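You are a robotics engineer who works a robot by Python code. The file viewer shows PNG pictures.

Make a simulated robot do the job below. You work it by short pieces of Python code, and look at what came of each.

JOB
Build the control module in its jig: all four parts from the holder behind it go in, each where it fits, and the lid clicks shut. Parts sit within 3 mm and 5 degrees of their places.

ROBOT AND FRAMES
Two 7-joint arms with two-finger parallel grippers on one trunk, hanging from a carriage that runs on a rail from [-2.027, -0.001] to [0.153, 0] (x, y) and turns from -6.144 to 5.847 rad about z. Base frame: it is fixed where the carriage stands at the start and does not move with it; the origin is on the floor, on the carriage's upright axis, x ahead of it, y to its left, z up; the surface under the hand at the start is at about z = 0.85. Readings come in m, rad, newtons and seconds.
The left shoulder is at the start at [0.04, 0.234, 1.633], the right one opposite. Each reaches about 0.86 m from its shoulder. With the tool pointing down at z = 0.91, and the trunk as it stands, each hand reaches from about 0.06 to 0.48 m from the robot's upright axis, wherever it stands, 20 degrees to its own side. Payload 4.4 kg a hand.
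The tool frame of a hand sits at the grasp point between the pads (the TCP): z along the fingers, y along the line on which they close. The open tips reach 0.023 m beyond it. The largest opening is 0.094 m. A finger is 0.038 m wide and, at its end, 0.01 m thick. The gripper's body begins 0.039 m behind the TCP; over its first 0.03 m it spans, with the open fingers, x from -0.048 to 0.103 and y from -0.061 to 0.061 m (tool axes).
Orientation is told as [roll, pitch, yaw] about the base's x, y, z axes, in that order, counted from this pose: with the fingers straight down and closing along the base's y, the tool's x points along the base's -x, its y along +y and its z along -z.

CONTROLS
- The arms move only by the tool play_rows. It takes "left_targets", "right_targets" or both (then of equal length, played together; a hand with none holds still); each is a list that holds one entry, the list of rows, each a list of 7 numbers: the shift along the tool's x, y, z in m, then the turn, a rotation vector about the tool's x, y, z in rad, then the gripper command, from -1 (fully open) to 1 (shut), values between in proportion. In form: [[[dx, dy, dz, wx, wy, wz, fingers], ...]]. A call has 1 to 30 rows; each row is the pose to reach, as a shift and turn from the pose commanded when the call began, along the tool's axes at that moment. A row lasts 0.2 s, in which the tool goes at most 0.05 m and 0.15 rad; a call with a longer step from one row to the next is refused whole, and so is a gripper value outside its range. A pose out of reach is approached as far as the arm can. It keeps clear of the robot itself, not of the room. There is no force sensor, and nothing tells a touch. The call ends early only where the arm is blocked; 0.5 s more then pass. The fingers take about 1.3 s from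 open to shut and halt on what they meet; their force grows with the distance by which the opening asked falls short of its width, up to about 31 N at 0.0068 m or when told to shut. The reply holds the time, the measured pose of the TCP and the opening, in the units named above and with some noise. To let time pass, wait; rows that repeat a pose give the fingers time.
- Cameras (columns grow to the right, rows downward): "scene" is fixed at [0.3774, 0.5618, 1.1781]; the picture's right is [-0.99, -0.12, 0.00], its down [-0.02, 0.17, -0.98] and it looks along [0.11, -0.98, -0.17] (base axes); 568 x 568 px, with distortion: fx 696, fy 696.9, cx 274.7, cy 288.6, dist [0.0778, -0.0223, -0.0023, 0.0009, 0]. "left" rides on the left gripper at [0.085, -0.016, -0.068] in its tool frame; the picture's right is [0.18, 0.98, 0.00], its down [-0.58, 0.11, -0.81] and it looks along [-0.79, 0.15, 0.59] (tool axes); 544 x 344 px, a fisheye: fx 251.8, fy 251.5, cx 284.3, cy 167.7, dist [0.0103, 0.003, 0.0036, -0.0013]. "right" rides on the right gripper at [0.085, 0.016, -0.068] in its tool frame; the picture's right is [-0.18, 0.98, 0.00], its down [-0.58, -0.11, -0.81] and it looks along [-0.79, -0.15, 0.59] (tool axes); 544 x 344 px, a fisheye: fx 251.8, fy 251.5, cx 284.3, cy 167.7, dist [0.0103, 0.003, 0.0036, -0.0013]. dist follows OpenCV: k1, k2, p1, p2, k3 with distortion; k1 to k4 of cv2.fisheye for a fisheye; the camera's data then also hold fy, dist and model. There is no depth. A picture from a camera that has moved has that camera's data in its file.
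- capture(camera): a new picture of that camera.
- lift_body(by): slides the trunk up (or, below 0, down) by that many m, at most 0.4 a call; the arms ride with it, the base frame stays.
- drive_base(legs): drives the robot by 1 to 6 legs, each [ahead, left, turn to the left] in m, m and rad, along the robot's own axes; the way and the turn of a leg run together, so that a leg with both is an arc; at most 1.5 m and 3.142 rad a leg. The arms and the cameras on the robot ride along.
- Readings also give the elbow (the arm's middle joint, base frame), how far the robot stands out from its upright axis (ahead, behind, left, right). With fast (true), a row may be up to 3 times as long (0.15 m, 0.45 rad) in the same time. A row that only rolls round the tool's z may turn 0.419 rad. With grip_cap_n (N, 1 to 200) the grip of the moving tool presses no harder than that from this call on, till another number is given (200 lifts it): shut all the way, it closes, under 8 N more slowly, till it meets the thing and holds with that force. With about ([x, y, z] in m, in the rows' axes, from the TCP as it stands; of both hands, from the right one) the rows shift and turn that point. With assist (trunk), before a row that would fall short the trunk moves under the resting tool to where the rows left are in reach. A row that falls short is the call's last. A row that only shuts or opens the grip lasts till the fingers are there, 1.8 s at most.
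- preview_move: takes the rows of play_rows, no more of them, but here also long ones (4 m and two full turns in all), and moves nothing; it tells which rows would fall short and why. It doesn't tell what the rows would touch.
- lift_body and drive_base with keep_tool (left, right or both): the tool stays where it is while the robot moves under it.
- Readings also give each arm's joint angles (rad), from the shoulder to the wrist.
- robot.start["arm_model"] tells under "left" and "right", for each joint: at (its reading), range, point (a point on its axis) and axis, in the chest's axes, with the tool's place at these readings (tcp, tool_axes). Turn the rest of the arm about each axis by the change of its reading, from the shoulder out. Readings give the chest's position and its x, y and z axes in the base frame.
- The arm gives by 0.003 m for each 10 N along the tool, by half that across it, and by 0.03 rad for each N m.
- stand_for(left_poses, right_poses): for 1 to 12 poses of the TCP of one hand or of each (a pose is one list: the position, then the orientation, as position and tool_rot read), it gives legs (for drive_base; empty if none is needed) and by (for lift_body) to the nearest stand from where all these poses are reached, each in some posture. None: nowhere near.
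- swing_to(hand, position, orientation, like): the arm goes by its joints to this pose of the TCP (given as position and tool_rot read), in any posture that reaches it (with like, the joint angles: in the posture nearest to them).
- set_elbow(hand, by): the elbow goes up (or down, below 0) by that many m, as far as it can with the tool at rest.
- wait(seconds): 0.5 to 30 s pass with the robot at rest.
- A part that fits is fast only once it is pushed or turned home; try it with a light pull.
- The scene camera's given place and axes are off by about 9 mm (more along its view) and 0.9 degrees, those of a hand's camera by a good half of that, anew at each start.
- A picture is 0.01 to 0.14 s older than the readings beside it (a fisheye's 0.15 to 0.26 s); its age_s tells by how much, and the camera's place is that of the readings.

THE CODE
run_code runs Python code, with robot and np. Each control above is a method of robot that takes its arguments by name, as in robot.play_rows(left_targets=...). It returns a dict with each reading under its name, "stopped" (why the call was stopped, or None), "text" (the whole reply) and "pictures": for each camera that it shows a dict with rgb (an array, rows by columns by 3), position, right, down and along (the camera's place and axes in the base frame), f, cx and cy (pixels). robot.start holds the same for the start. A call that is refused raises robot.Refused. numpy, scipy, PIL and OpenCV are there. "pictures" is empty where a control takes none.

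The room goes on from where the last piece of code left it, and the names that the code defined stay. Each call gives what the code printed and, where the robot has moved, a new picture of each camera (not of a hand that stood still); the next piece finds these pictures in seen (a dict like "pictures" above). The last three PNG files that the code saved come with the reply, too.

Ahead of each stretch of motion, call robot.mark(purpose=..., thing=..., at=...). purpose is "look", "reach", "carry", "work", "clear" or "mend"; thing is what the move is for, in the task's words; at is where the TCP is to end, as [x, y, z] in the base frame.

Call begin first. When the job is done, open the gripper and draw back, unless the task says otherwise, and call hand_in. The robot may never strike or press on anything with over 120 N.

Request:
begin()

```text
The code runs in /workdir/runs/start0.
t: 0.0
left_position: [0.53, -0.0074, 1.2056]
left_tool_rot: [0.0, -0.001, 0.001]
left_grip_width: 0.0939
left_joint angles: [0.761, 0.068, -1.016, 1.229, 0.66, -1.63, 0.892]
left_elbow: [0.3115, 0.2344, 1.3737]
right_position: [0.3327, -0.3637, 1.1991]
right_tool_rot: [0.0, 0.0, 0.0]
right_grip_width: 0.0941
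right_joint angles: [-0.162, 0.67, -0.105, 2.046, 0.644, -1.724, 0.37]
right_elbow: [0.026, -0.4634, 1.3355]
trunk travel left (down, up): [-0.77, 0.0]
robot x, y, heading: [-0.0, 0.0013, -0.002]
stands out: [0.585, 0.094, 0.314, 0.545]
chest position: [0.0009, -0.0005, 1.6333]
chest axes: [[1.0, 0.0, 0.0], [0.0, 1.0, 0.0], [0.0, 0.0, 1.0]]
at 0 s; pictures: scene, right, left
```

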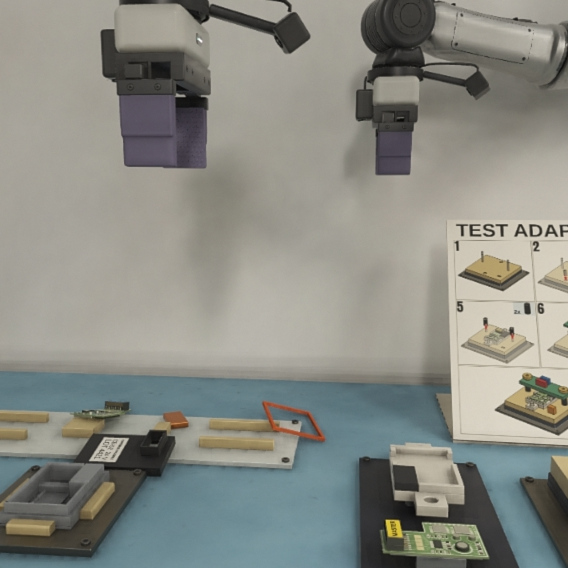

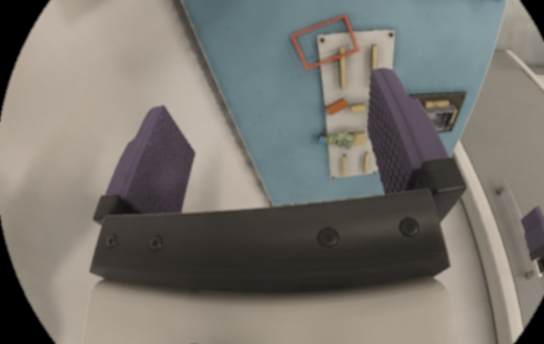

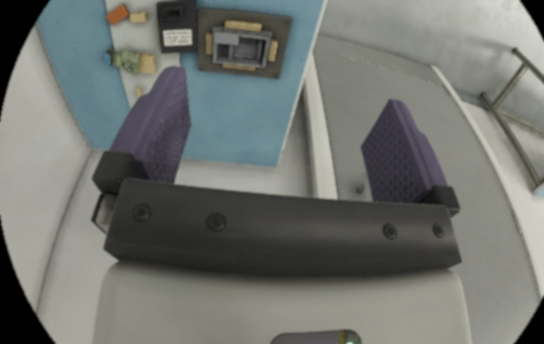

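```python
from PIL import Image
import cv2, json
st=robot.start
print(st.keys())
for k,v in st['pictures'].items():
    print(k,{kk:(vv if kk!='rgb' else vv.shape) for kk,vv in v.items()})
print(st['arm_model'])
def crop(p,box,s,name):
    im=Image.fromarray(p['rgb'] if isinstance(p,dict) else p).crop(box)
    im=im.resize((int(im.width*s),int(im.height*s)),Image.LANCZOS); im.save(name)
P0=st['pictures']
crop(P0['scene'],(0,370,340,568),4,'a.png')
crop(P0['left'],(80,0,320,120),5,'b.png')
crop(P0['right'],(270,0,480,200),5,'c.png')
```

```text
dict_keys(['stopped', 'text', 't', 'left_position', 'left_tool_rot', 'left_grip_width', 'left_joint angles', 'left_elbow', 'right_position', 'right_tool_rot', 'right_grip_width', 'right_joint angles', 'right_elbow', 'trunk travel left (down, up)', 'robot x, y, heading', 'stands out', 'chest position', 'chest axes', 'pictures', 'arm_model'])
scene {'position': array([0.3774, 0.5618, 1.1781]), 'right': array([-0.9932, -0.1162,  0.    ]), 'down': array([-0.0201,  0.1715, -0.985 ]), 'along': array([ 0.1144, -0.9783, -0.1726]), 'f': 696.0, 'cx': 274.7, 'cy': 288.6, 'fy': 696.9, 'dist': array([ 0.0778, -0.0223, -0.0023,  0.0009,  0.    ]), 'model': 'radial', 'age_s': 0.096, 'rgb': (568, 568, 3)}
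right {'position': array([ 0.2486, -0.3464,  1.2689]), 'right': array([ 1.842e-01,  9.829e-01, -2.000e-04]), 'down': array([ 0.5812, -0.1088,  0.8065]), 'along': array([ 0.7926, -0.1487, -0.5912]), 'f': 251.8, 'cx': 284.3, 'cy': 167.7, 'fy': 251.5, 'dist': array([ 0.0103,  0.003 ,  0.0036, -0.0013]), 'model': 'fisheye', 'age_s': 0.183, 'rgb': (344, 544, 3)}
left {'position': array([ 0.4451, -0.0242,  1.274 ]), 'right': array([-1.846e-01,  9.828e-01,  6.000e-04]), 'down': array([0.5811, 0.1086, 0.8065]), 'along': array([ 0.7926,  0.1493, -0.5912]), 'f': 251.8, 'cx': 284.3, 'cy': 167.7, 'fy': 251.5, 'dist': array([ 0.0103,  0.003 ,  0.0036, -0.0013]), 'model': 'fisheye', 'age_s': 0.218, 'rgb': (344, 544, 3)}
{'left': {'at': [0.76027, 0.06754, -1.01648, 1.22854, 0.65956, -1.63066, 0.89134], 'range': [[-1.15192, 2.96706], [-0.40143, 2.56563], [-2.56563, 2.56563], [0.03491, 2.51327], [-2.86234, 2.86234], [-2.00713, 2.00713], [-3.00197, 3.00197]], 'point': [[0.04, 0.1614, 0.0], [0.04, 0.2344, 0.0], [0.1173, 0.2419, -0.0812], [0.3107, 0.2331, -0.2607], [0.3918, 0.1631, -0.2791], [0.5307, -0.0087, -0.2659], [0.5307, -0.0087, -0.3209]], 'axis': [[0.0, -1.0, 0.0], [0.7246, 0.0, 0.6892], [-0.6876, -0.0675, 0.7229], [-0.5916, -0.5251, -0.6118], [-0.6273, 0.7765, -0.0598], [-0.7779, -0.6284, -0.0001], [0.0, -0.0001, 1.0]], 'slides': [False, False, False, False, False, False, False], 'tcp': [0.5307, -0.0087, -0.4279], 'tool_axes': [[-1.0, -0.0001, 0.0], [-0.0001, 1.0, 0.0001], [0.0, 0.0001, -1.0]]}, 'right': {'at': [-0.16284, 0.67108, -0.10472, 2.04483, 0.64403, -1.72404, 0.36949], 'range': [[-1.15192, 2.96706], [-0.40143, 2.56563], [-2.56563, 2.56563], [0.03491, 2.51327], [-2.86234, 2.86234], [-2.00713, 2.00713], [-3.00197, 3.00197]], 'point': [[0.04, -0.1614, 0.0], [0.04, -0.2343, 0.0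], [0.0257, -0.3042, -0.0868], [0.0228, -0.4647, -0.2964], [0.1291, -0.4436, -0.3053], [0.3331, -0.3647, -0.2716], [0.3331, -0.3647, -0.3266]], 'axis': [[0.0, -1.0, 0.0], [-0.9868, 0.0, 0.1622], [-0.127, -0.6218, -0.7728], [0.2034, -0.7789, 0.5933], [0.9218, 0.3566, 0.1522], [0.3609, -0.9326, -0.0002], [-0.0004, 0.0001, -1.0]], 'slides': [False, False, False, False, False, False, False], 'tcp': [0.3331, -0.3647, -0.4336], 'tool_axes': [[-1.0, 0.0002, 0.0004], [0.0002, 1.0, 0.0001], [-0.0004, 0.0001, -1.0]]}}
at 0 s; pictures: a.png, b.png, c.png
```

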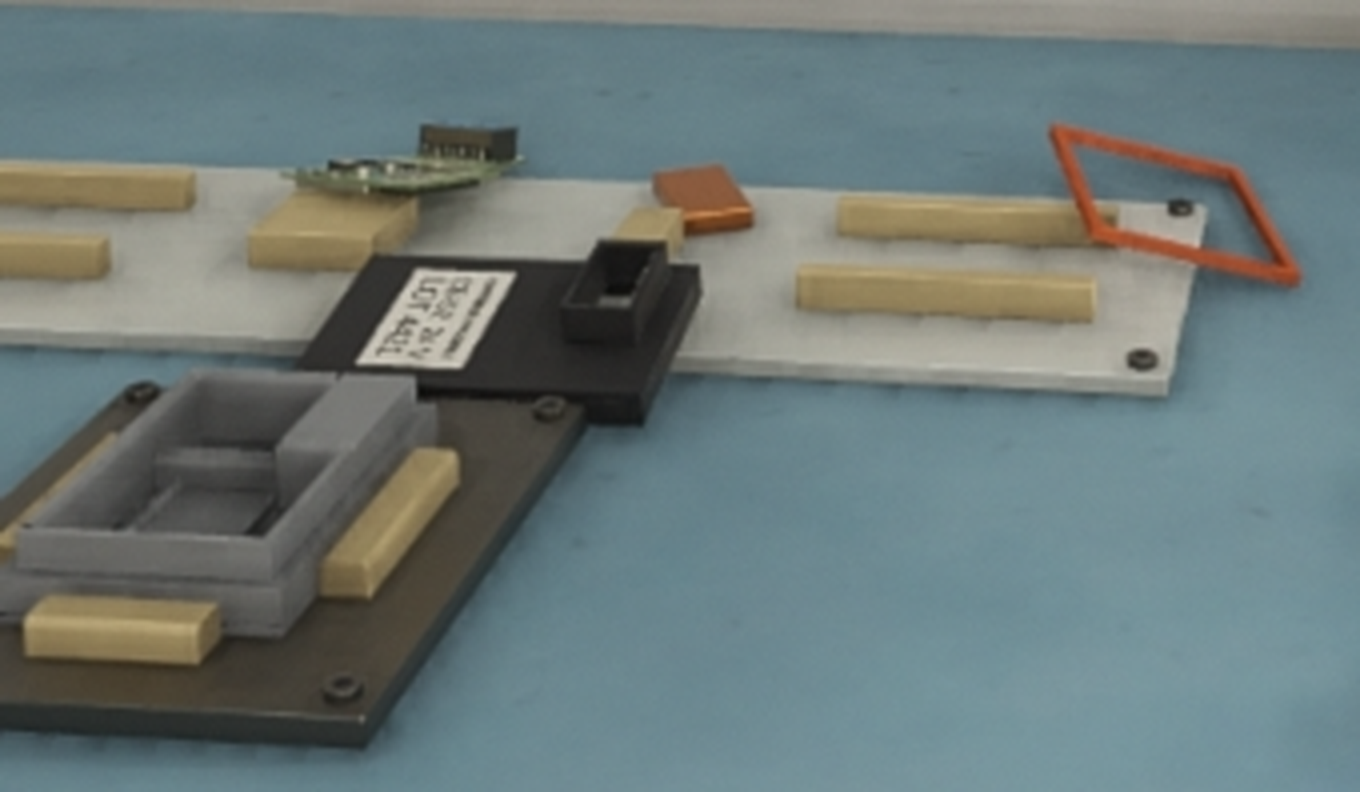

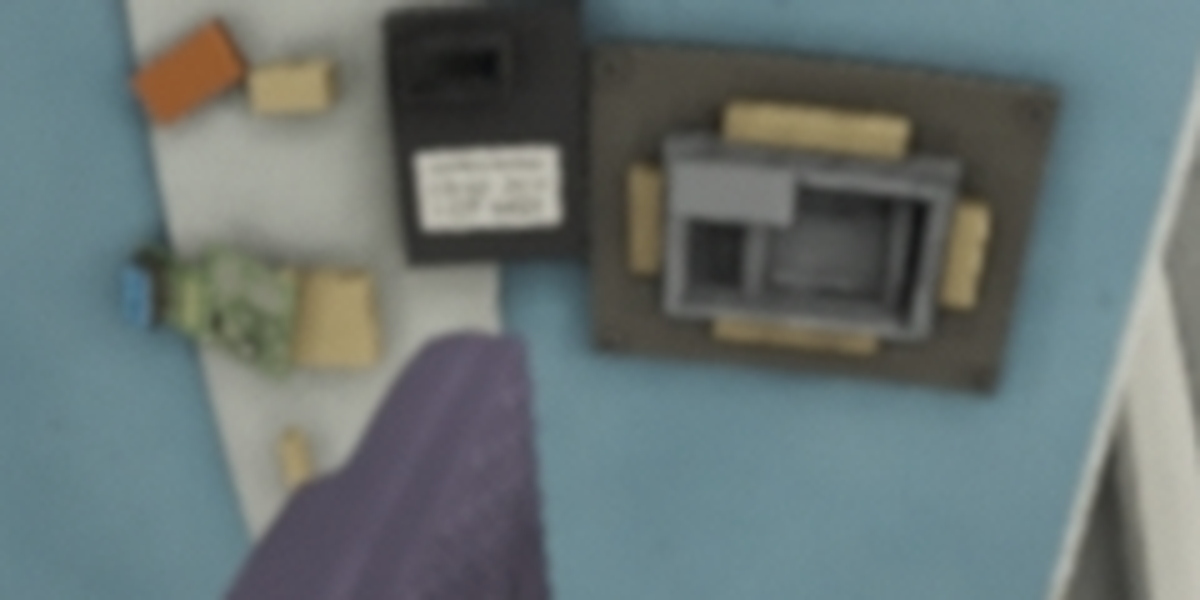

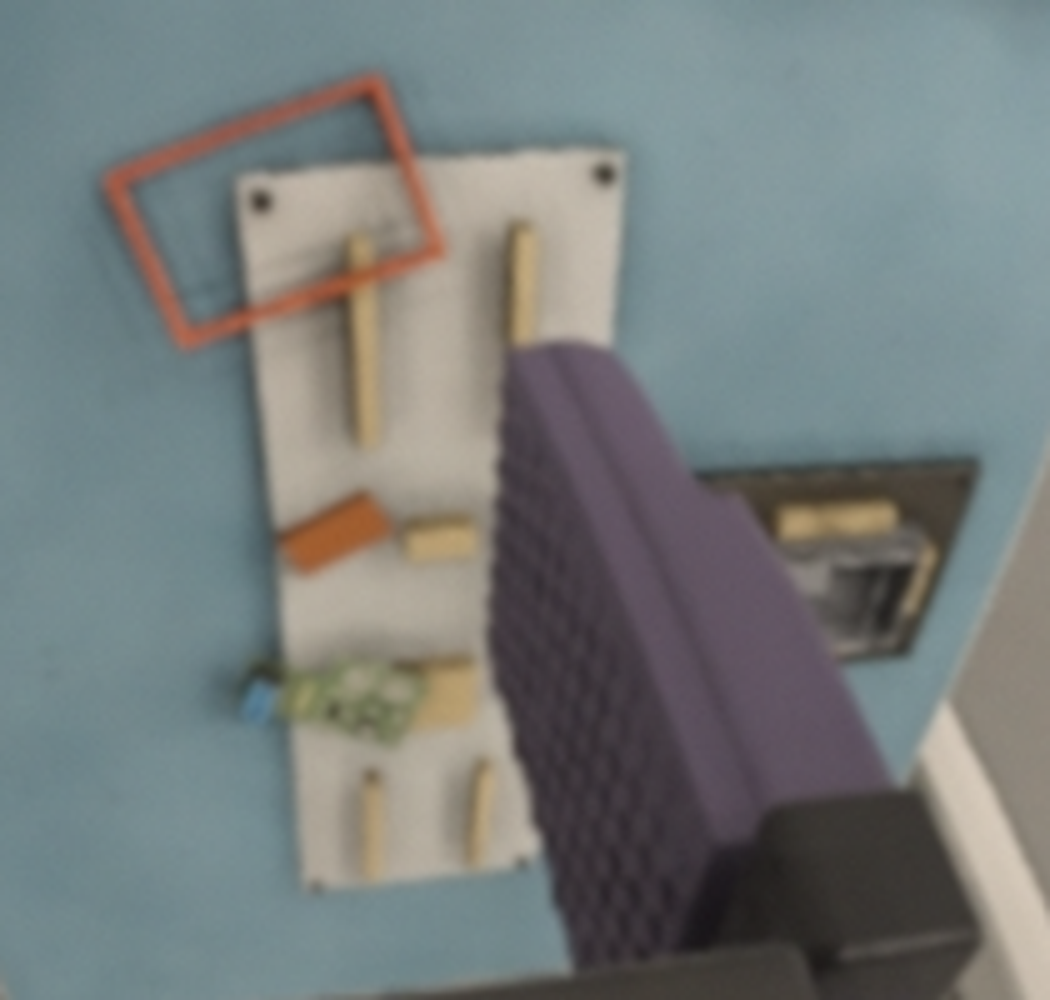

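```python
from scipy.spatial.transform import Rotation as R
from scipy.optimize import least_squares
np.set_printoptions(precision=4,suppress=True,linewidth=160)
def camR(p): return np.array([p['right'],p['down'],p['along']]).T
def Kof(p): return np.array([[p['f'],0,p['cx']],[0,p.get('fy',p['f']),p['cy']],[0,0,1.]])
def ray(p,uv):
    uv=np.array(uv,float).reshape(-1,1,2)
    if p['model']=='fisheye':
        x=(uv[:,0,0]-p['cx'])/p['f']; y=(uv[:,0,1]-p['cy'])/p['fy']
        td=np.hypot(x,y); k=p['dist']; t=td.copy()
        for _ in range(12): t=td/(1+k[0]*t**2+k[1]*t**4+k[2]*t**6+k[3]*t**8)
        s=np.sin(t)/np.maximum(td,1e-9)
        d=np.stack([x*s,y*s,np.cos(t)],1)
    else:
        n=cv2.undistortPoints(uv,Kof(p),np.array(p['dist'])).reshape(-1,2)
        d=np.c_[n,np.ones(len(n))]; d/=np.linalg.norm(d,axis=1)[:,None]
    return d@camR(p).T
def proj(p,X):
    X=np.array(X,float).reshape(-1,3); c=(X-p['position'])@camR(p)
    if p['model']=='fisheye':
        r=np.hypot(c[:,0],c[:,1]); t=np.arctan2(r,c[:,2]); k=p['dist']
        td=t*(1+k[0]*t**2+k[1]*t**4+k[2]*t**6+k[3]*t**8); s=td/np.maximum(r,1e-12)
        return np.c_[p['f']*c[:,0]*s+p['cx'],p['fy']*c[:,1]*s+p['cy']]
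    x=c[:,0]/c[:,2]; y=c[:,1]/c[:,2]; k1,k2,p1,p2,k3=p['dist']; r2=x*x+y*y
    f=1+k1*r2+k2*r2**2+k3*r2**3
    xd=x*f+2*p1*x*y+p2*(r2+2*x*x); yd=y*f+p1*(r2+2*y*y)+2*p2*x*y
    return np.c_[p['f']*xd+p['cx'],p['fy']*yd+p['cy']]
def onz(p,uv,z):
    d=ray(p,uv); t=(z-p['position'][2])/d[:,2]; return p['position']+d*t[:,None]
def tri(obs):
    A=np.zeros((3,3)); b=np.zeros(3)
    for p,uv in obs:
        d=ray(p,uv)[0]; M=np.eye(3)-np.outer(d,d); A+=M; b+=M@p['position']
    X=np.linalg.solve(A,b)
    return X,[np.round(proj(p,X)[0]-np.array(uv),1) for p,uv in obs]
S,L,Rr=P0['scene'],P0['left'],P0['right']
fs=lambda u,v:(u/4-.5+.125,370+v/4-.5+.125)
fl=lambda u,v:(80+u/5-.4,v/5-.4)
fr=lambda u,v:(270+u/5-.4,v/5-.4)
print('jig screw near +y -x',tri([(S,fs(342,685)),(L,fl(1030,103))]))
print('jig screw -y -x',tri([(S,fs(548,407)),(L,fl(612,66))]))
print('jig screw -y +x',tri([(S,fs(142,392)),(L,fl(612,338))]))
print('holder screw',tri([(S,fs(1141,357)),(Rr,fr(603,174))]))
print('holder screw2',tri([(S,fs(1181,207)),(Rr,fr(261,201))]))
for a,b in [((1055,128),(185,345)),((1238,172),(108,182)),((1296,277),(377,76)),((1095,236),(442,253))]:
    print('gasket',tri([(S,fs(*a)),(Rr,fr(*b))]))
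for a,b in [((20,531),(925,337)),((272,541),(940,178)),((415,378),(672,160)),((192,372),(667,315))]:
    print('housing',tri([(S,fs(*a)),(L,fl(*b))]))
for a,b in [((700,265),(385,12)),((375,256),(408,265))]:
    print('lid',tri([(S,fs(*a)),(L,fl(*b))]))
for a,b,c in [((655,175),(162,125),(305,577)),((722,166),(135,78),(280,540)),((752,207),(218,20),(368,492)),((683,213),(246,68),(392,528))]:
    print('pad',tri([(S,fs(*a)),(L,fl(*b)),(Rr,fr(*c))]))
crop(S,(330,400,568,568),5,'a.png')
crop(S,(430,210,568,450),5,'b.png')
```

```text
jig screw near +y -x (array([0.6054, 0.0086, 0.8487]), [array([6.6, 1.8]), array([0.1, 3.3])])
jig screw -y -x (array([ 0.6071, -0.1364,  0.848 ]), [array([3.7, 0.8]), array([0.3, 2.3])])
jig screw -y +x (array([ 0.7231, -0.1371,  0.8463]), [array([3.3, 1.3]), array([0.3, 1.8])])
holder screw (array([ 0.4517, -0.1896,  0.8468]), [array([1.7, 0.7]), array([0.1, 1.1])])
holder screw2 (array([ 0.4522, -0.3165,  0.8446]), [array([0.8, 0.3]), array([0.1, 0.6])])
gasket (array([ 0.5   , -0.3514,  0.8585]), [array([ 0. , -0.1]), array([ 0. , -0.1])])
gasket (array([ 0.4377, -0.3693,  0.8387]), [array([ 0.1, -0.1]), array([ 0.1, -0. ])])
gasket (array([ 0.4108, -0.2711,  0.8401]), [array([1.7, 0.6]), array([0.1, 1.2])])
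gasket (array([ 0.4737, -0.2538,  0.8579]), [array([0.6, 0.2]), array([0.1, 0.4])])
housing (array([ 0.6927, -0.0138,  0.8695]), [array([3.6, 1.5]), array([0.2, 1.8])])
housing (array([ 0.6316, -0.0174,  0.8676]), [array([6.5, 2.1]), array([0.2, 3.5])])
housing (array([ 0.6341, -0.1098,  0.8667]), [array([3.8, 1.1]), array([0.2, 2.3])])
housing (array([ 0.697 , -0.1106,  0.8655]), [array([2.3, 0.9]), array([0.2, 1.3])])
lid (array([ 0.5849, -0.2155,  0.8583]), [array([3.7, 0.6]), array([0.4, 2.5])])
lid (array([ 0.6877, -0.2169,  0.856 ]), [array([2.5, 0.8]), array([0.3, 1.5])])
pad (array([ 0.6281, -0.3153,  0.852 ]), [array([ 2.4, -2. ]), array([1.9, 2. ]), array([-0.8, -1. ])])
pad (array([ 0.6071, -0.3246,  0.8516]), [array([ 2.7, -1.3]), array([1.7, 1.7]), array([-0.7, -0.4])])
pad (array([ 0.5866, -0.2849,  0.8517]), [array([ 3.1, -0.5]), array([1.1, 2. ]), array([-0.4, -0.2])])
pad (array([ 0.6066, -0.2751,  0.8526]), [array([ 3.3, -0.6]), array([1.2, 2.3]), array([-0.4, -0.4])])
at 0 s; pictures: a.png, b.png
```

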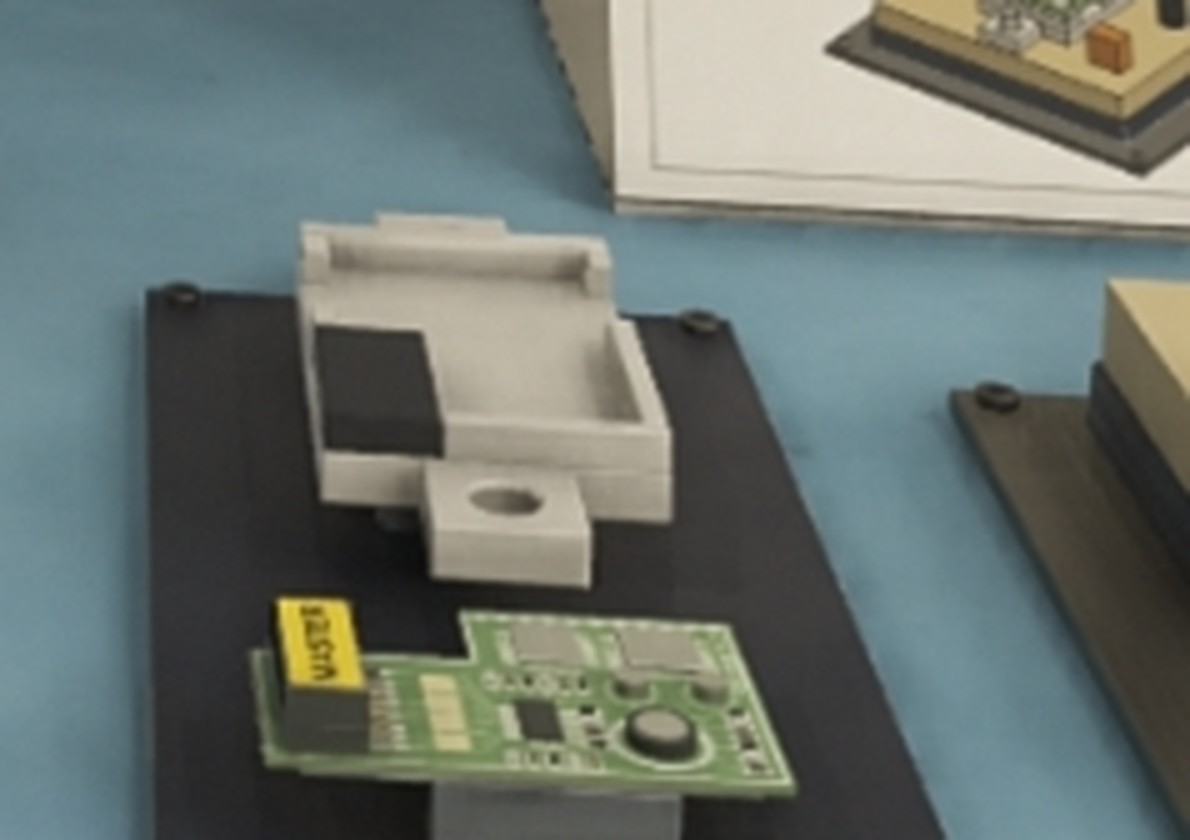

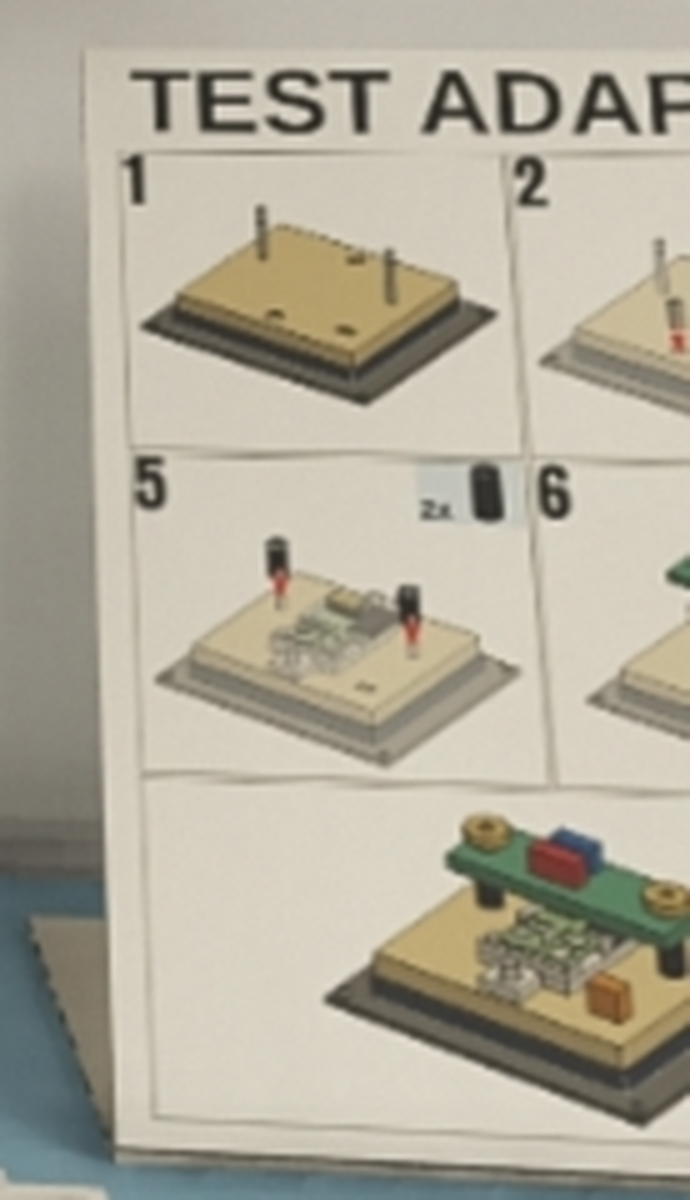

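```python
import time
def snap(cam,n=8):
    rs=[robot.capture(camera=cam) for _ in range(n)]
    ps=[r['pictures'][cam] for r in rs]
    p=dict(ps[0])
    p['f32']=np.mean([q['rgb'].astype(np.float32) for q in ps],0)
    p['rgb']=np.clip(p['f32']+.5,0,255).astype(np.uint8)
    p['position']=np.mean([q['position'] for q in ps],0)
    M=R.from_matrix([camR(q) for q in ps]).mean().as_matrix()
    p['right'],p['down'],p['along']=M[:,0],M[:,1],M[:,2]
    p['cam']=cam; p['reads']=[{k:v for k,v in r.items() if k not in('pictures',)} for r in rs]
    p['allpos']=np.array([q['position'] for q in ps])
    return p
S0=snap('scene',12); L0=snap('left',12); R0=snap('right',12)
print(R0['reads'][0]); print(R0['allpos'].std(0), R0['position'])
crop(S0,(0,445,150,565),9,'a.png')
crop(S0,(55,390,205,480),9,'b.png')
crop(L0,(195,5,300,85),12,'c.png')
h=np.pi/2
print(robot.stand_for(right_poses=[[0.607,-0.30,0.87,0,0,0.47-h],[0.665,-0.06,0.87,0,0,0],[0.665,-0.06,0.87,0,0,h],[0.665,-0.06,0.87,0,0,-h],[0.70,-0.36,0.87,0,0,0],[0.455,-0.31,0.87,0,0,h],[0.665,-0.06,1.0,0,0,0]]))
```

```text
{'stopped': None, 'text': 'taken', 'taken': ''}
[0. 0. 0.] [ 0.2486 -0.3464  1.2689]
{'stopped': None, 'text': 'legs: [[0.1495, 0.0001, 0.0], [0.0, 0.0, 0.262]]\nby: -0.3', 'legs': [[0.1495, 0.0001, 0.0], [0.0, 0.0, 0.262]], 'by': -0.3, 'pictures': {}}
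at 0 s; pictures: scene, a.png, b.png, c.png
```

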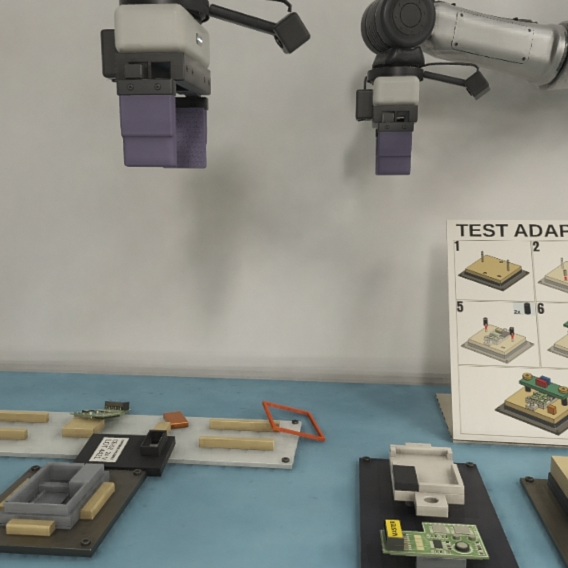

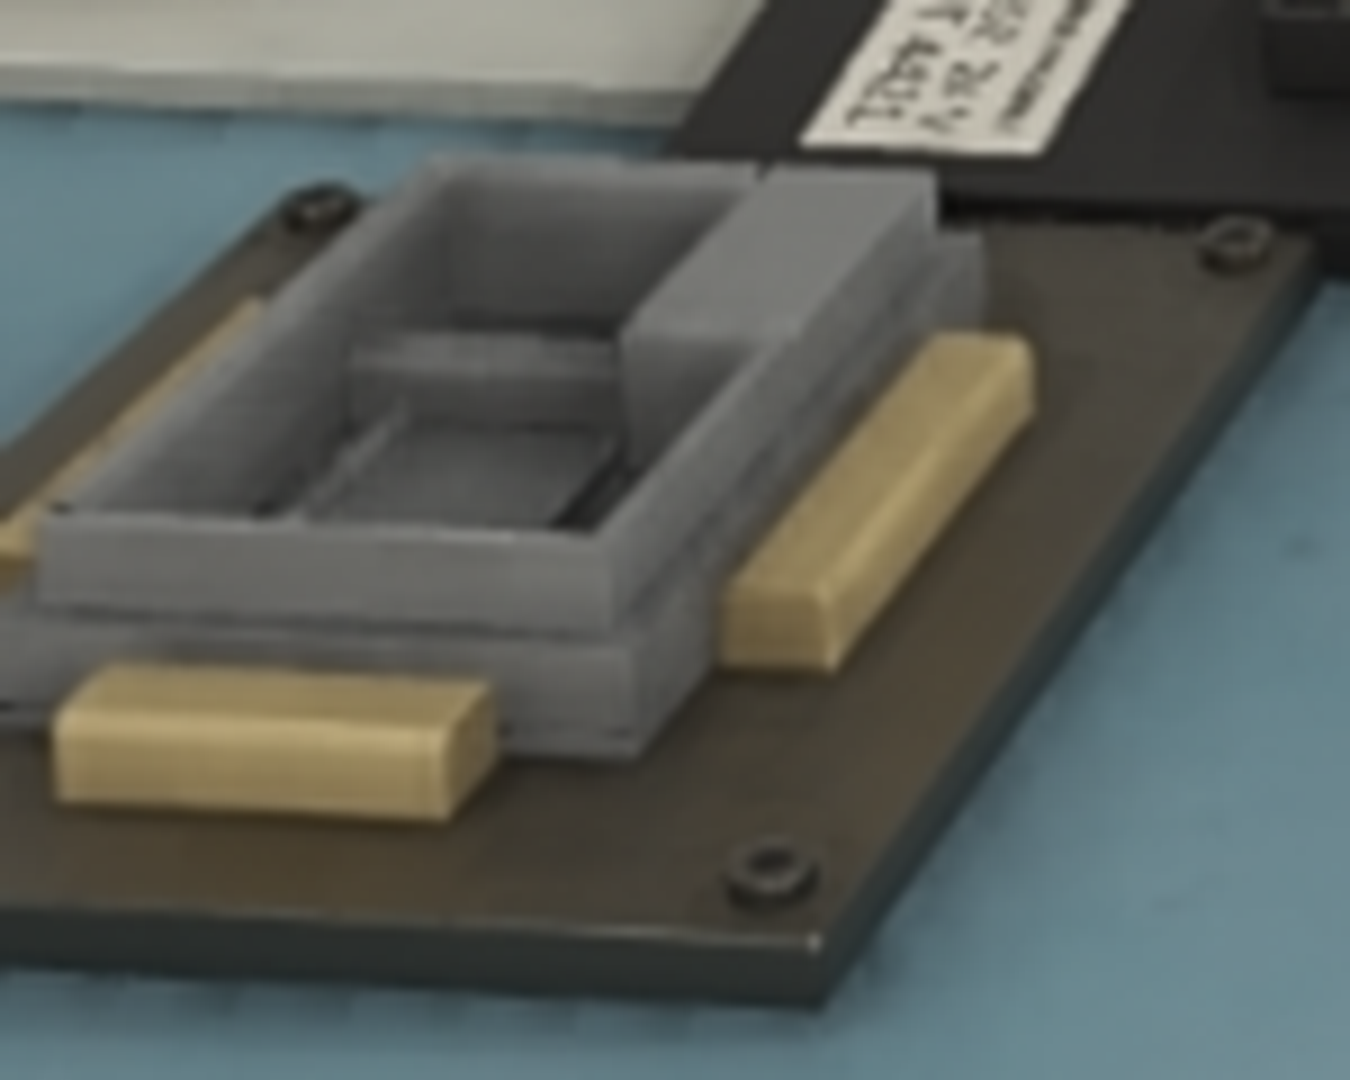

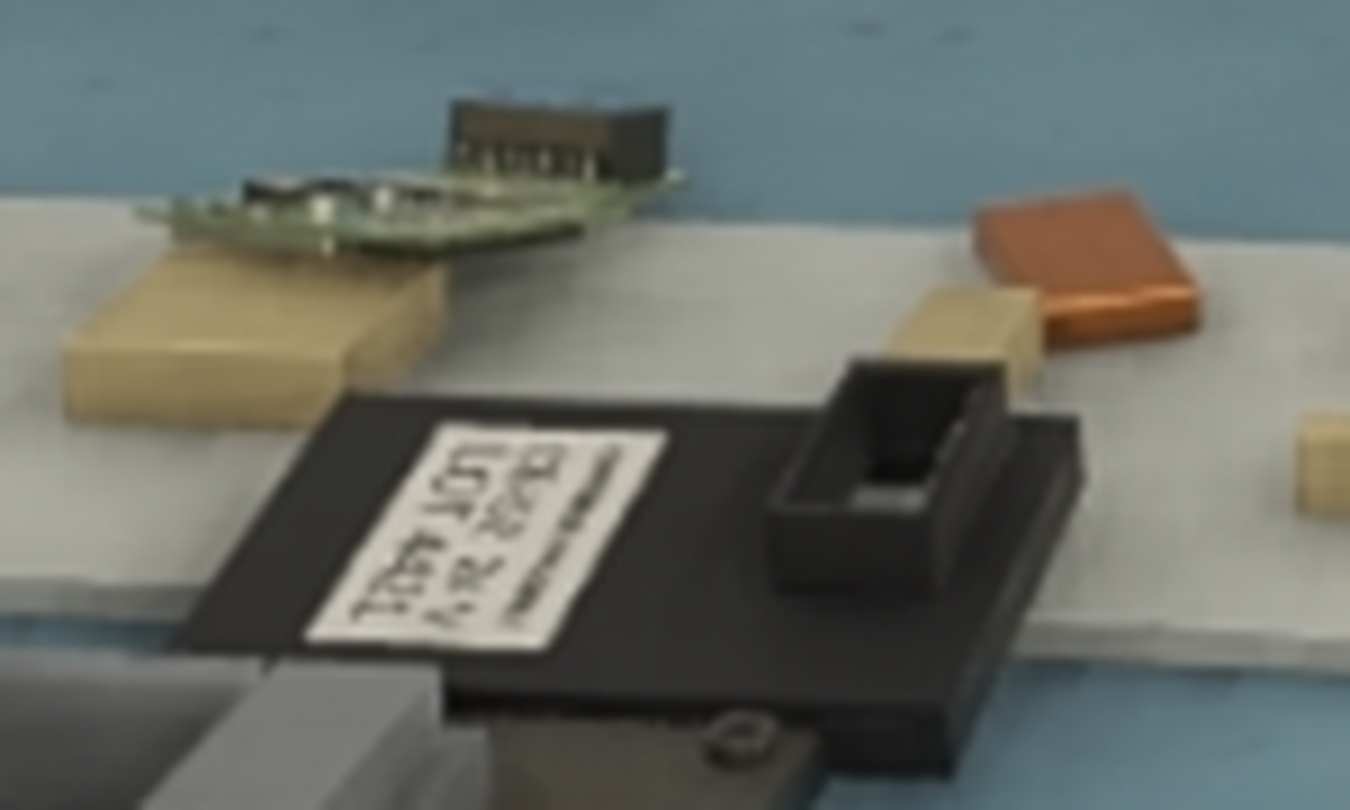

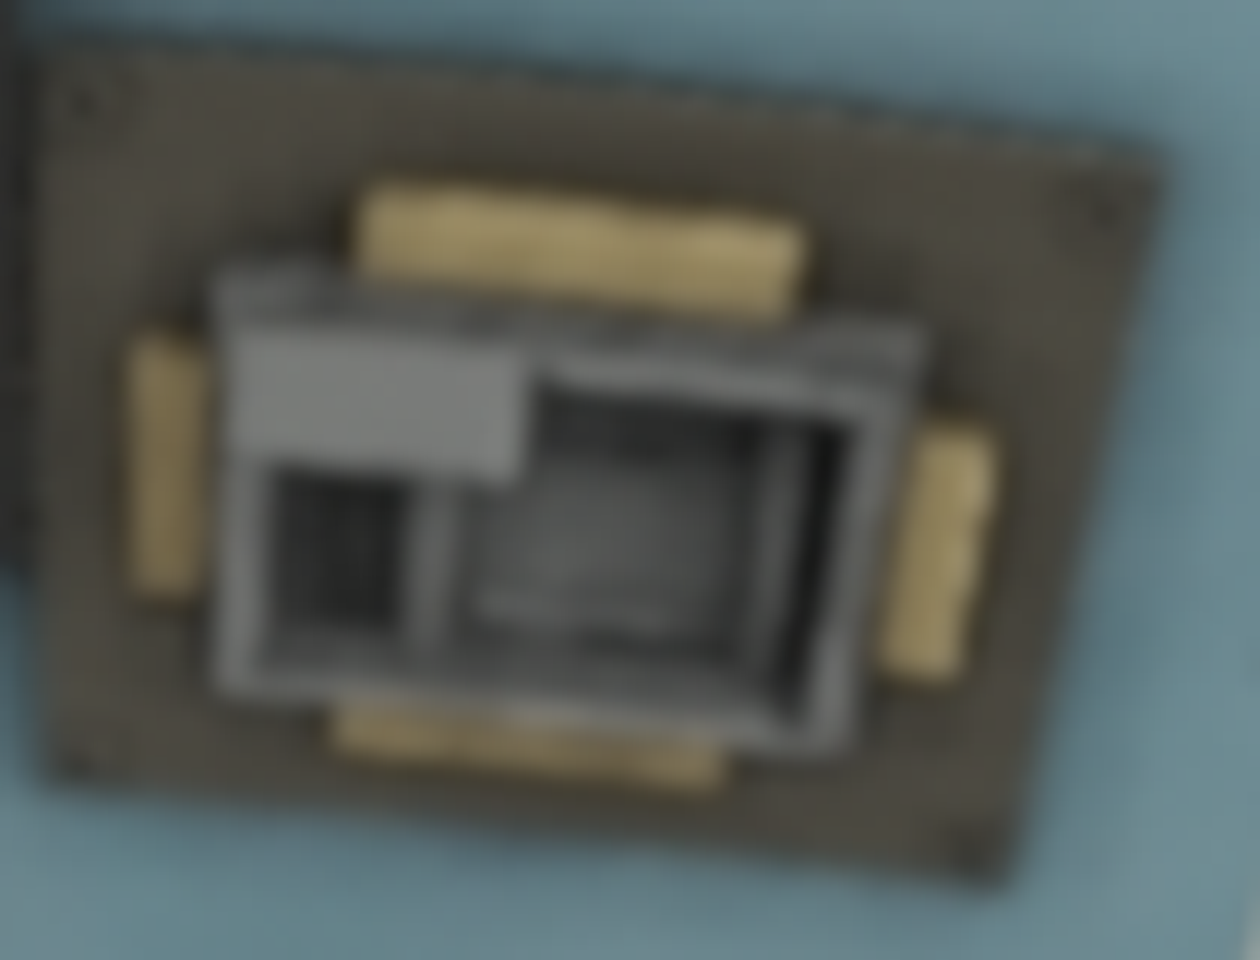

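```python
print('card bottom',onz(S0,[(453,441),(567,446),(436,394)],0.842))
for y in (-0.25,-0.3,-0.35):
    d=ray(S0,[(447,220)])[0]; t=(y-S0['position'][1])/d[1]; print('card top',S0['position']+t*d)
print('table back',onz(S0,[(0,372),(430,384)],0.84), onz(R0,[(185,10),(272,205),(400,199)],0.84))
print('table front',onz(L0,[(326,2),(278,166),(150,158)],0.84))
AM=st['arm_model']
def fk(hand,q):
    m=AM[hand]; Rm=np.eye(3); t=np.zeros(3); pts=[]
    for i in range(7):
        a=np.array(m['axis'][i]); a/=np.linalg.norm(a); p=np.array(m['point'][i])
        pts.append(Rm@p+t)
        Ri=R.from_rotvec(a*(q[i]-m['at'][i])).as_matrix()
        t=Rm@(p-Ri@p)+t; Rm=Rm@Ri
    return Rm@np.array(m['tcp'])+t, Rm@np.array(m['tool_axes']).T, np.array(pts)
R00=np.diag([-1.,1,-1])
def rpy2R(r): return R.from_euler('xyz',r).as_matrix()@R00
def R2rpy(M): return R.from_matrix(M@R00.T).as_euler('xyz')
def ik(hand,pos,Rm,chest,head,q0):
    C=R.from_euler('z',head).as_matrix(); rg=np.array(AM[hand]['range'])
    def f(q):
        p,M,_=fk(hand,q)
        return np.r_[(C@p+chest-pos)*100,R.from_matrix(C@M@Rm.T).as_rotvec()*20,(q-q0)*0.05]
    s=least_squares(f,np.clip(q0,rg[:,0]+.02,rg[:,1]-.02),bounds=(rg[:,0]+.01,rg[:,1]-.01))
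    return s.x,np.linalg.norm(s.fun[:6]),C@fk(hand,s.x)[2][3]+chest
for dz,head in [(-0.15,0.26),(-0.2,0.26),(-0.17,0.35)]:
    q=np.array(AM['right']['at']); print(dz,head)
    for ps in [[0.607,-0.30,0.87,0,0,0.47+h],[0.665,-0.06,0.87,0,0,h],[0.70,-0.37,0.87,0.2,0,h],[0.70,-0.37,0.87,0.2,0,0],[0.665,-0.1,0.88,0,0,0],[0.455,-0.31,0.87,0,-0.28,h+.27],[0.64,-0.18,0.87,0,0,0],[0.665,-0.06,0.87,0,0,h]]:
        q,e,el=ik('right',np.array(ps[:3]),rpy2R(ps[3:]),np.array([0.15,0,1.633+dz]),head,q)
        print('  ',q.round(2),round(e,3),el)
```

```text
card bottom [[ 0.2537 -0.282   0.842 ]
 [ 0.1198 -0.2851  0.842 ]
 [ 0.2544 -0.4637  0.842 ]]
card top [ 0.276  -0.25    1.1175]
card top [ 0.2697 -0.3     1.1138]
card top [ 0.2635 -0.35    1.11  ]
table back [[ 0.961  -0.5036  0.84  ]
 [ 0.2576 -0.5184  0.84  ]] [[ 0.3403 -0.5376  0.84  ]
 [ 1.0418 -0.5408  0.84  ]
 [ 1.1031 -0.0583  0.84  ]]
table front [[ 0.5538  0.0673  0.84  ]
 [ 1.0221  0.066   0.84  ]
 [ 1.0529 -0.3249  0.84  ]]
-0.15 0.26
   [ 0.09  0.74 -0.6   1.37  0.74 -1.11 -1.47] 0.0 [ 0.3594 -0.4346  1.1979]
   [ 0.38  0.24 -0.65  1.08  0.43 -1.29 -0.88] 0.0 [ 0.4226 -0.2445  1.151 ]
   [ 0.44  0.57 -0.43  0.68  0.79 -1.28 -1.54] 0.0 [ 0.4557 -0.3577  1.203 ]
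   [ 0.28  0.49  0.01  0.82  0.72 -1.22 -0.18] 0.0 [ 0.4108 -0.3573  1.1746]
   [ 0.25  0.13 -0.24  1.18  0.19 -1.39  0.43] 0.0 [ 0.3764 -0.2263  1.1296]
   [-0.33  0.89 -0.5   1.64  0.99 -0.84 -1.34] 0.001 [ 0.2686 -0.5015  1.2392]
   [ 0.13  0.27 -0.21  1.29  0.3  -1.37  0.38] 0.0 [ 0.3465 -0.2883  1.1273]
   [ 0.39  0.25 -0.67  1.08  0.45 -1.28 -0.86] 0.0 [ 0.4253 -0.2469  1.1526]
-0.2 0.26
   [ 0.05  0.82 -0.55  1.55  0.77 -1.21 -1.4 ] 0.0 [ 0.3557 -0.4595  1.1673]
   [ 0.37  0.3  -0.63  1.28  0.45 -1.44 -0.83] 0.0 [ 0.4209 -0.2658  1.1026]
   [ 0.35  0.66 -0.4   0.97  0.82 -1.43 -1.42] 0.0 [ 0.4334 -0.3956  1.1591]
   [ 0.2   0.51  0.09  1.08  0.69 -1.39 -0.09] 0.0 [ 0.3875 -0.3707  1.1197]
   [ 0.22  0.14 -0.21  1.37  0.18 -1.56  0.44] 0.0 [ 0.368  -0.2322  1.0769]
   [-0.44  0.93 -0.35  1.81  0.97 -0.94 -1.28] 0.001 [ 0.2531 -0.5184  1.2098]
   [ 0.09  0.25 -0.13  1.47  0.26 -1.53  0.36] 0.0 [ 0.3339 -0.2873  1.0739]
   [ 0.36  0.29 -0.62  1.28  0.44 -1.44 -0.84] 0.0 [ 0.4186 -0.2636  1.1011]
-0.17 0.35
   [-0.05  0.85 -0.53  1.5   0.78 -1.09 -1.37] 0.0 [ 0.3748 -0.455   1.2022]
   [ 0.31  0.35 -0.6   1.25  0.47 -1.35 -0.8 ] 0.0 [ 0.4306 -0.2661  1.1295]
   [ 0.26  0.69 -0.35  0.91  0.86 -1.33 -1.44] 0.0 [ 0.4463 -0.3879  1.1864]
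   [ 0.11  0.55  0.13  1.01  0.76 -1.28 -0.11] 0.0 [ 0.3985 -0.3713  1.1516]
   [ 0.16  0.19 -0.16  1.34  0.21 -1.47  0.46] 0.0 [ 0.3746 -0.237   1.104 ]
   [-0.47  0.99 -0.47  1.73  1.   -0.73 -1.21] 0.001 [ 0.3033 -0.518   1.2559]
   [ 0.03  0.37 -0.18  1.43  0.37 -1.41  0.47] 0.0 [ 0.3523 -0.3129  1.1126]
   [ 0.33  0.38 -0.66  1.25  0.51 -1.33 -0.77] 0.0 [ 0.4391 -0.2728  1.1351]
at 0 s; pictures: none, as the robot has not moved
```

```python
def cp(box,s): return lambda u,v:(box[0]+(u+.5)/s-.5,box[1]+(v+.5)/s-.5)
a=cp((0,445),9); c=cp((195,5),12); b=cp((55,390),9)
def onplane(p,uv,n,d0):
    d=ray(p,uv); n=np.array(n,float); t=(d0-p['position']@n)/(d@n); return p['position']+d*t[:,None]
print('rim',onz(S0,[a(42,517),a(610,540),a(937,172),a(425,157)],0.868))
print('block',onz(S0,[a(622,333),a(770,172)],0.868))
yy=onz(S0,[a(610,540)],0.868)[0]
print('down the corner',onplane(S0,[a(610,540),a(608,632)],[0,1,0],yy[1]))
print('step',onplane(S0,[a(637,650),a(638,755)],[0,1,0],yy[1]+.004))
print('rimL',onz(L0,[c(850,755),c(897,400),c(228,330),c(213,690)],0.868))
print('blockL',onz(L0,[c(520,487),c(533,350)],0.868))
print('innerL',onz(L0,[c(800,720),c(850,425),c(270,470),c(258,660)],0.868))
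print('ribsL',onz(L0,[c(412,560),c(458,560),c(752,560),c(792,560)],0.857))
print('rail',onz(L0,[c(480,605),c(700,625),c(620,460)],0.852))
print('pad',onz(S0,[b(977,210),b(1130,190),b(1200,288),b(1045,303)],0.852))
```

```text
rim [[ 0.6997 -0.0198  0.868 ]
 [ 0.6393 -0.0204  0.868 ]
 [ 0.6381 -0.1104  0.868 ]
 [ 0.6994 -0.1086  0.868 ]]
block [[ 0.6575 -0.0663  0.868 ]
 [ 0.6575 -0.1085  0.868 ]]
down the corner [[ 0.6393 -0.0204  0.868 ]
 [ 0.6399 -0.0204  0.8579]]
step [[ 0.6351 -0.0164  0.8583]
 [ 0.6355 -0.0164  0.8468]]
rimL [[ 0.6904 -0.0131  0.868 ]
 [ 0.6294 -0.0151  0.868 ]
 [ 0.63   -0.1108  0.868 ]
 [ 0.6915 -0.1118  0.868 ]]
blockL [[ 0.6512 -0.067   0.868 ]
 [ 0.6287 -0.067   0.868 ]]
innerL [[ 0.6854 -0.0215  0.868 ]
 [ 0.6344 -0.0211  0.868 ]
 [ 0.6523 -0.1039  0.868 ]
 [ 0.6854 -0.1049  0.868 ]]
ribsL [[ 0.6713 -0.0836  0.857 ]
 [ 0.6705 -0.0766  0.857 ]
 [ 0.6645 -0.0323  0.857 ]
 [ 0.6636 -0.0263  0.857 ]]
rail [[ 0.6809 -0.0732  0.852 ]
 [ 0.6799 -0.0389  0.852 ]
 [ 0.6527 -0.0541  0.852 ]]
pad [[ 0.6302 -0.3093  0.852 ]
 [ 0.6097 -0.3202  0.852 ]
 [ 0.5895 -0.2814  0.852 ]
 [ 0.6101 -0.2732  0.852 ]]
at 0 s; pictures: none, as the robot has not moved
```

```python
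LOG=[]
def show(r):
    LOG.append({k:v for k,v in r.items() if k!='pictures'})
    print('stopped',r['stopped'],'| t',r['t'],'| pos',r['right_position'],'rot',r['right_tool_rot'],'w',r['right_grip_width'],'| elbow',r['right_elbow'],'q',r['right_joint angles'])
robot.mark(purpose='reach',thing='orange pad',at=[0.588,-0.228,1.06])
r=robot.drive_base(legs=[[0.1495,0,0],[0,0,0.35]]); print(r['text']); show(r)
R1=snap('right',8); R1['rd']=LOG[-1]; L1=snap('left',6); S1=snap('scene',4)
print(R1['position'])
```

```text
t: 2.5
left_position: [0.6529, 0.1706, 1.2056]
left_tool_rot: [-0.001, 0.002, 0.343]
left_grip_width: 0.0939
left_joint angles: [0.759, 0.068, -1.016, 1.229, 0.66, -1.63, 0.892]
left_elbow: [0.3642, 0.3262, 1.3705]
right_position: [0.5872, -0.2312, 1.1998]
right_tool_rot: [0.001, 0.002, 0.344]
right_grip_width: 0.0941
right_joint angles: [-0.162, 0.67, -0.105, 2.044, 0.644, -1.724, 0.37]
right_elbow: [0.3292, -0.4294, 1.3375]
trunk travel left (down, up): [-0.77, 0.0]
robot x, y, heading: [0.153, -0.0011, 0.345]
stands out: [0.585, 0.094, 0.314, 0.545]
chest position: [0.1501, 0.0001, 1.6325]
chest axes: [[0.9414, 0.3373, -0.0001], [-0.3373, 0.9414, 0.0], [0.0, 0.0001, 1.0]]
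stopped None | t 2.5 | pos [0.5872, -0.2312, 1.1998] rot [0.001, 0.002, 0.344] w 0.0941 | elbow [0.3292, -0.4294, 1.3375] q [-0.162, 0.67, -0.105, 2.044, 0.644, -1.724, 0.37]
[ 0.5013 -0.2447  1.2684]
at 3 s; pictures: scene, right, left
```

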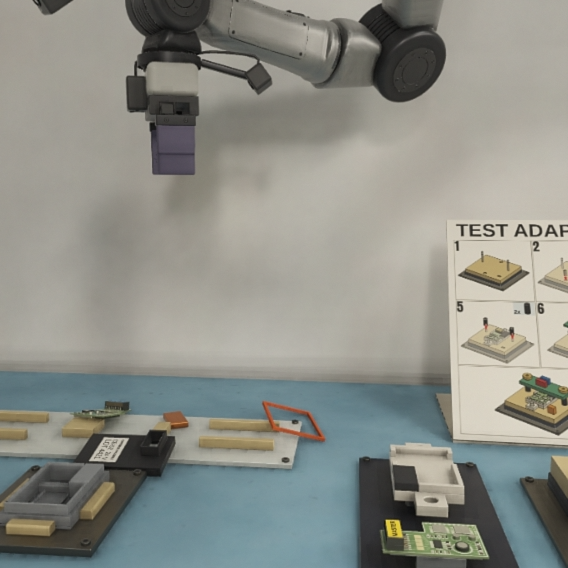

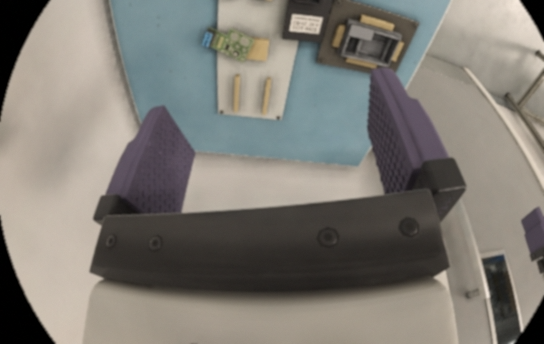

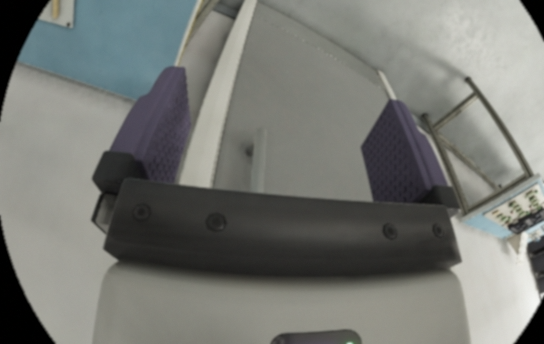

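```python
r=robot.lift_body(by=-0.14); print(r['text']); show(r)
R2=snap('right',10); R2['rd']=LOG[-1]; S2=snap('scene',4)
for P,rd in [(R0,st),(R1,R1['rd']),(R2,R2['rd'])]:
    M=rpy2R(rd['right_tool_rot']); print(M.T@(P['position']-rd['right_position']), (M.T@camR(P)).T.ravel())
crop(R2,(150,0,450,130),4.5,'a.png')
```

```text
t: 4.8
left_position: [0.6538, 0.1712, 1.065]
left_tool_rot: [0.0, 0.0, 0.344]
left_grip_width: 0.0939
left_joint angles: [0.761, 0.068, -1.018, 1.229, 0.66, -1.632, 0.892]
left_elbow: [0.3643, 0.3262, 1.2333]
right_position: [0.586, -0.2311, 1.0607]
right_tool_rot: [0.001, 0.001, 0.344]
right_grip_width: 0.0941
right_joint angles: [-0.164, 0.67, -0.103, 2.047, 0.644, -1.726, 0.37]
right_elbow: [0.3282, -0.4301, 1.1981]
trunk travel left (down, up): [-0.63, 0.14]
robot x, y, heading: [0.153, -0.0012, 0.345]
stands out: [0.585, 0.094, 0.314, 0.545]
chest position: [0.1493, 0.0003, 1.4935]
chest axes: [[0.9413, 0.3376, 0.0001], [-0.3376, 0.9413, 0.0], [-0.0001, 0.0, 1.0]]
stopped None | t 4.8 | pos [0.586, -0.2311, 1.0607] rot [0.001, 0.001, 0.344] w 0.0941 | elbow [0.3282, -0.4301, 1.1981] q [-0.164, 0.67, -0.103, 2.047, 0.644, -1.726, 0.37]
[ 0.0841  0.0173 -0.0698] [-0.1842  0.9829  0.0002 -0.5812 -0.1088 -0.8065 -0.7927 -0.1487  0.5913]
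[ 0.0856  0.0163 -0.0684] [-0.1858  0.9826  0.     -0.5802 -0.1097 -0.8071 -0.793  -0.15    0.5905]
[ 0.0835  0.0166 -0.0686] [-0.1838  0.983   0.0003 -0.5804 -0.1083 -0.8071 -0.7933 -0.1486  0.5904]
at 5 s; pictures: scene, right, left, a.png
```

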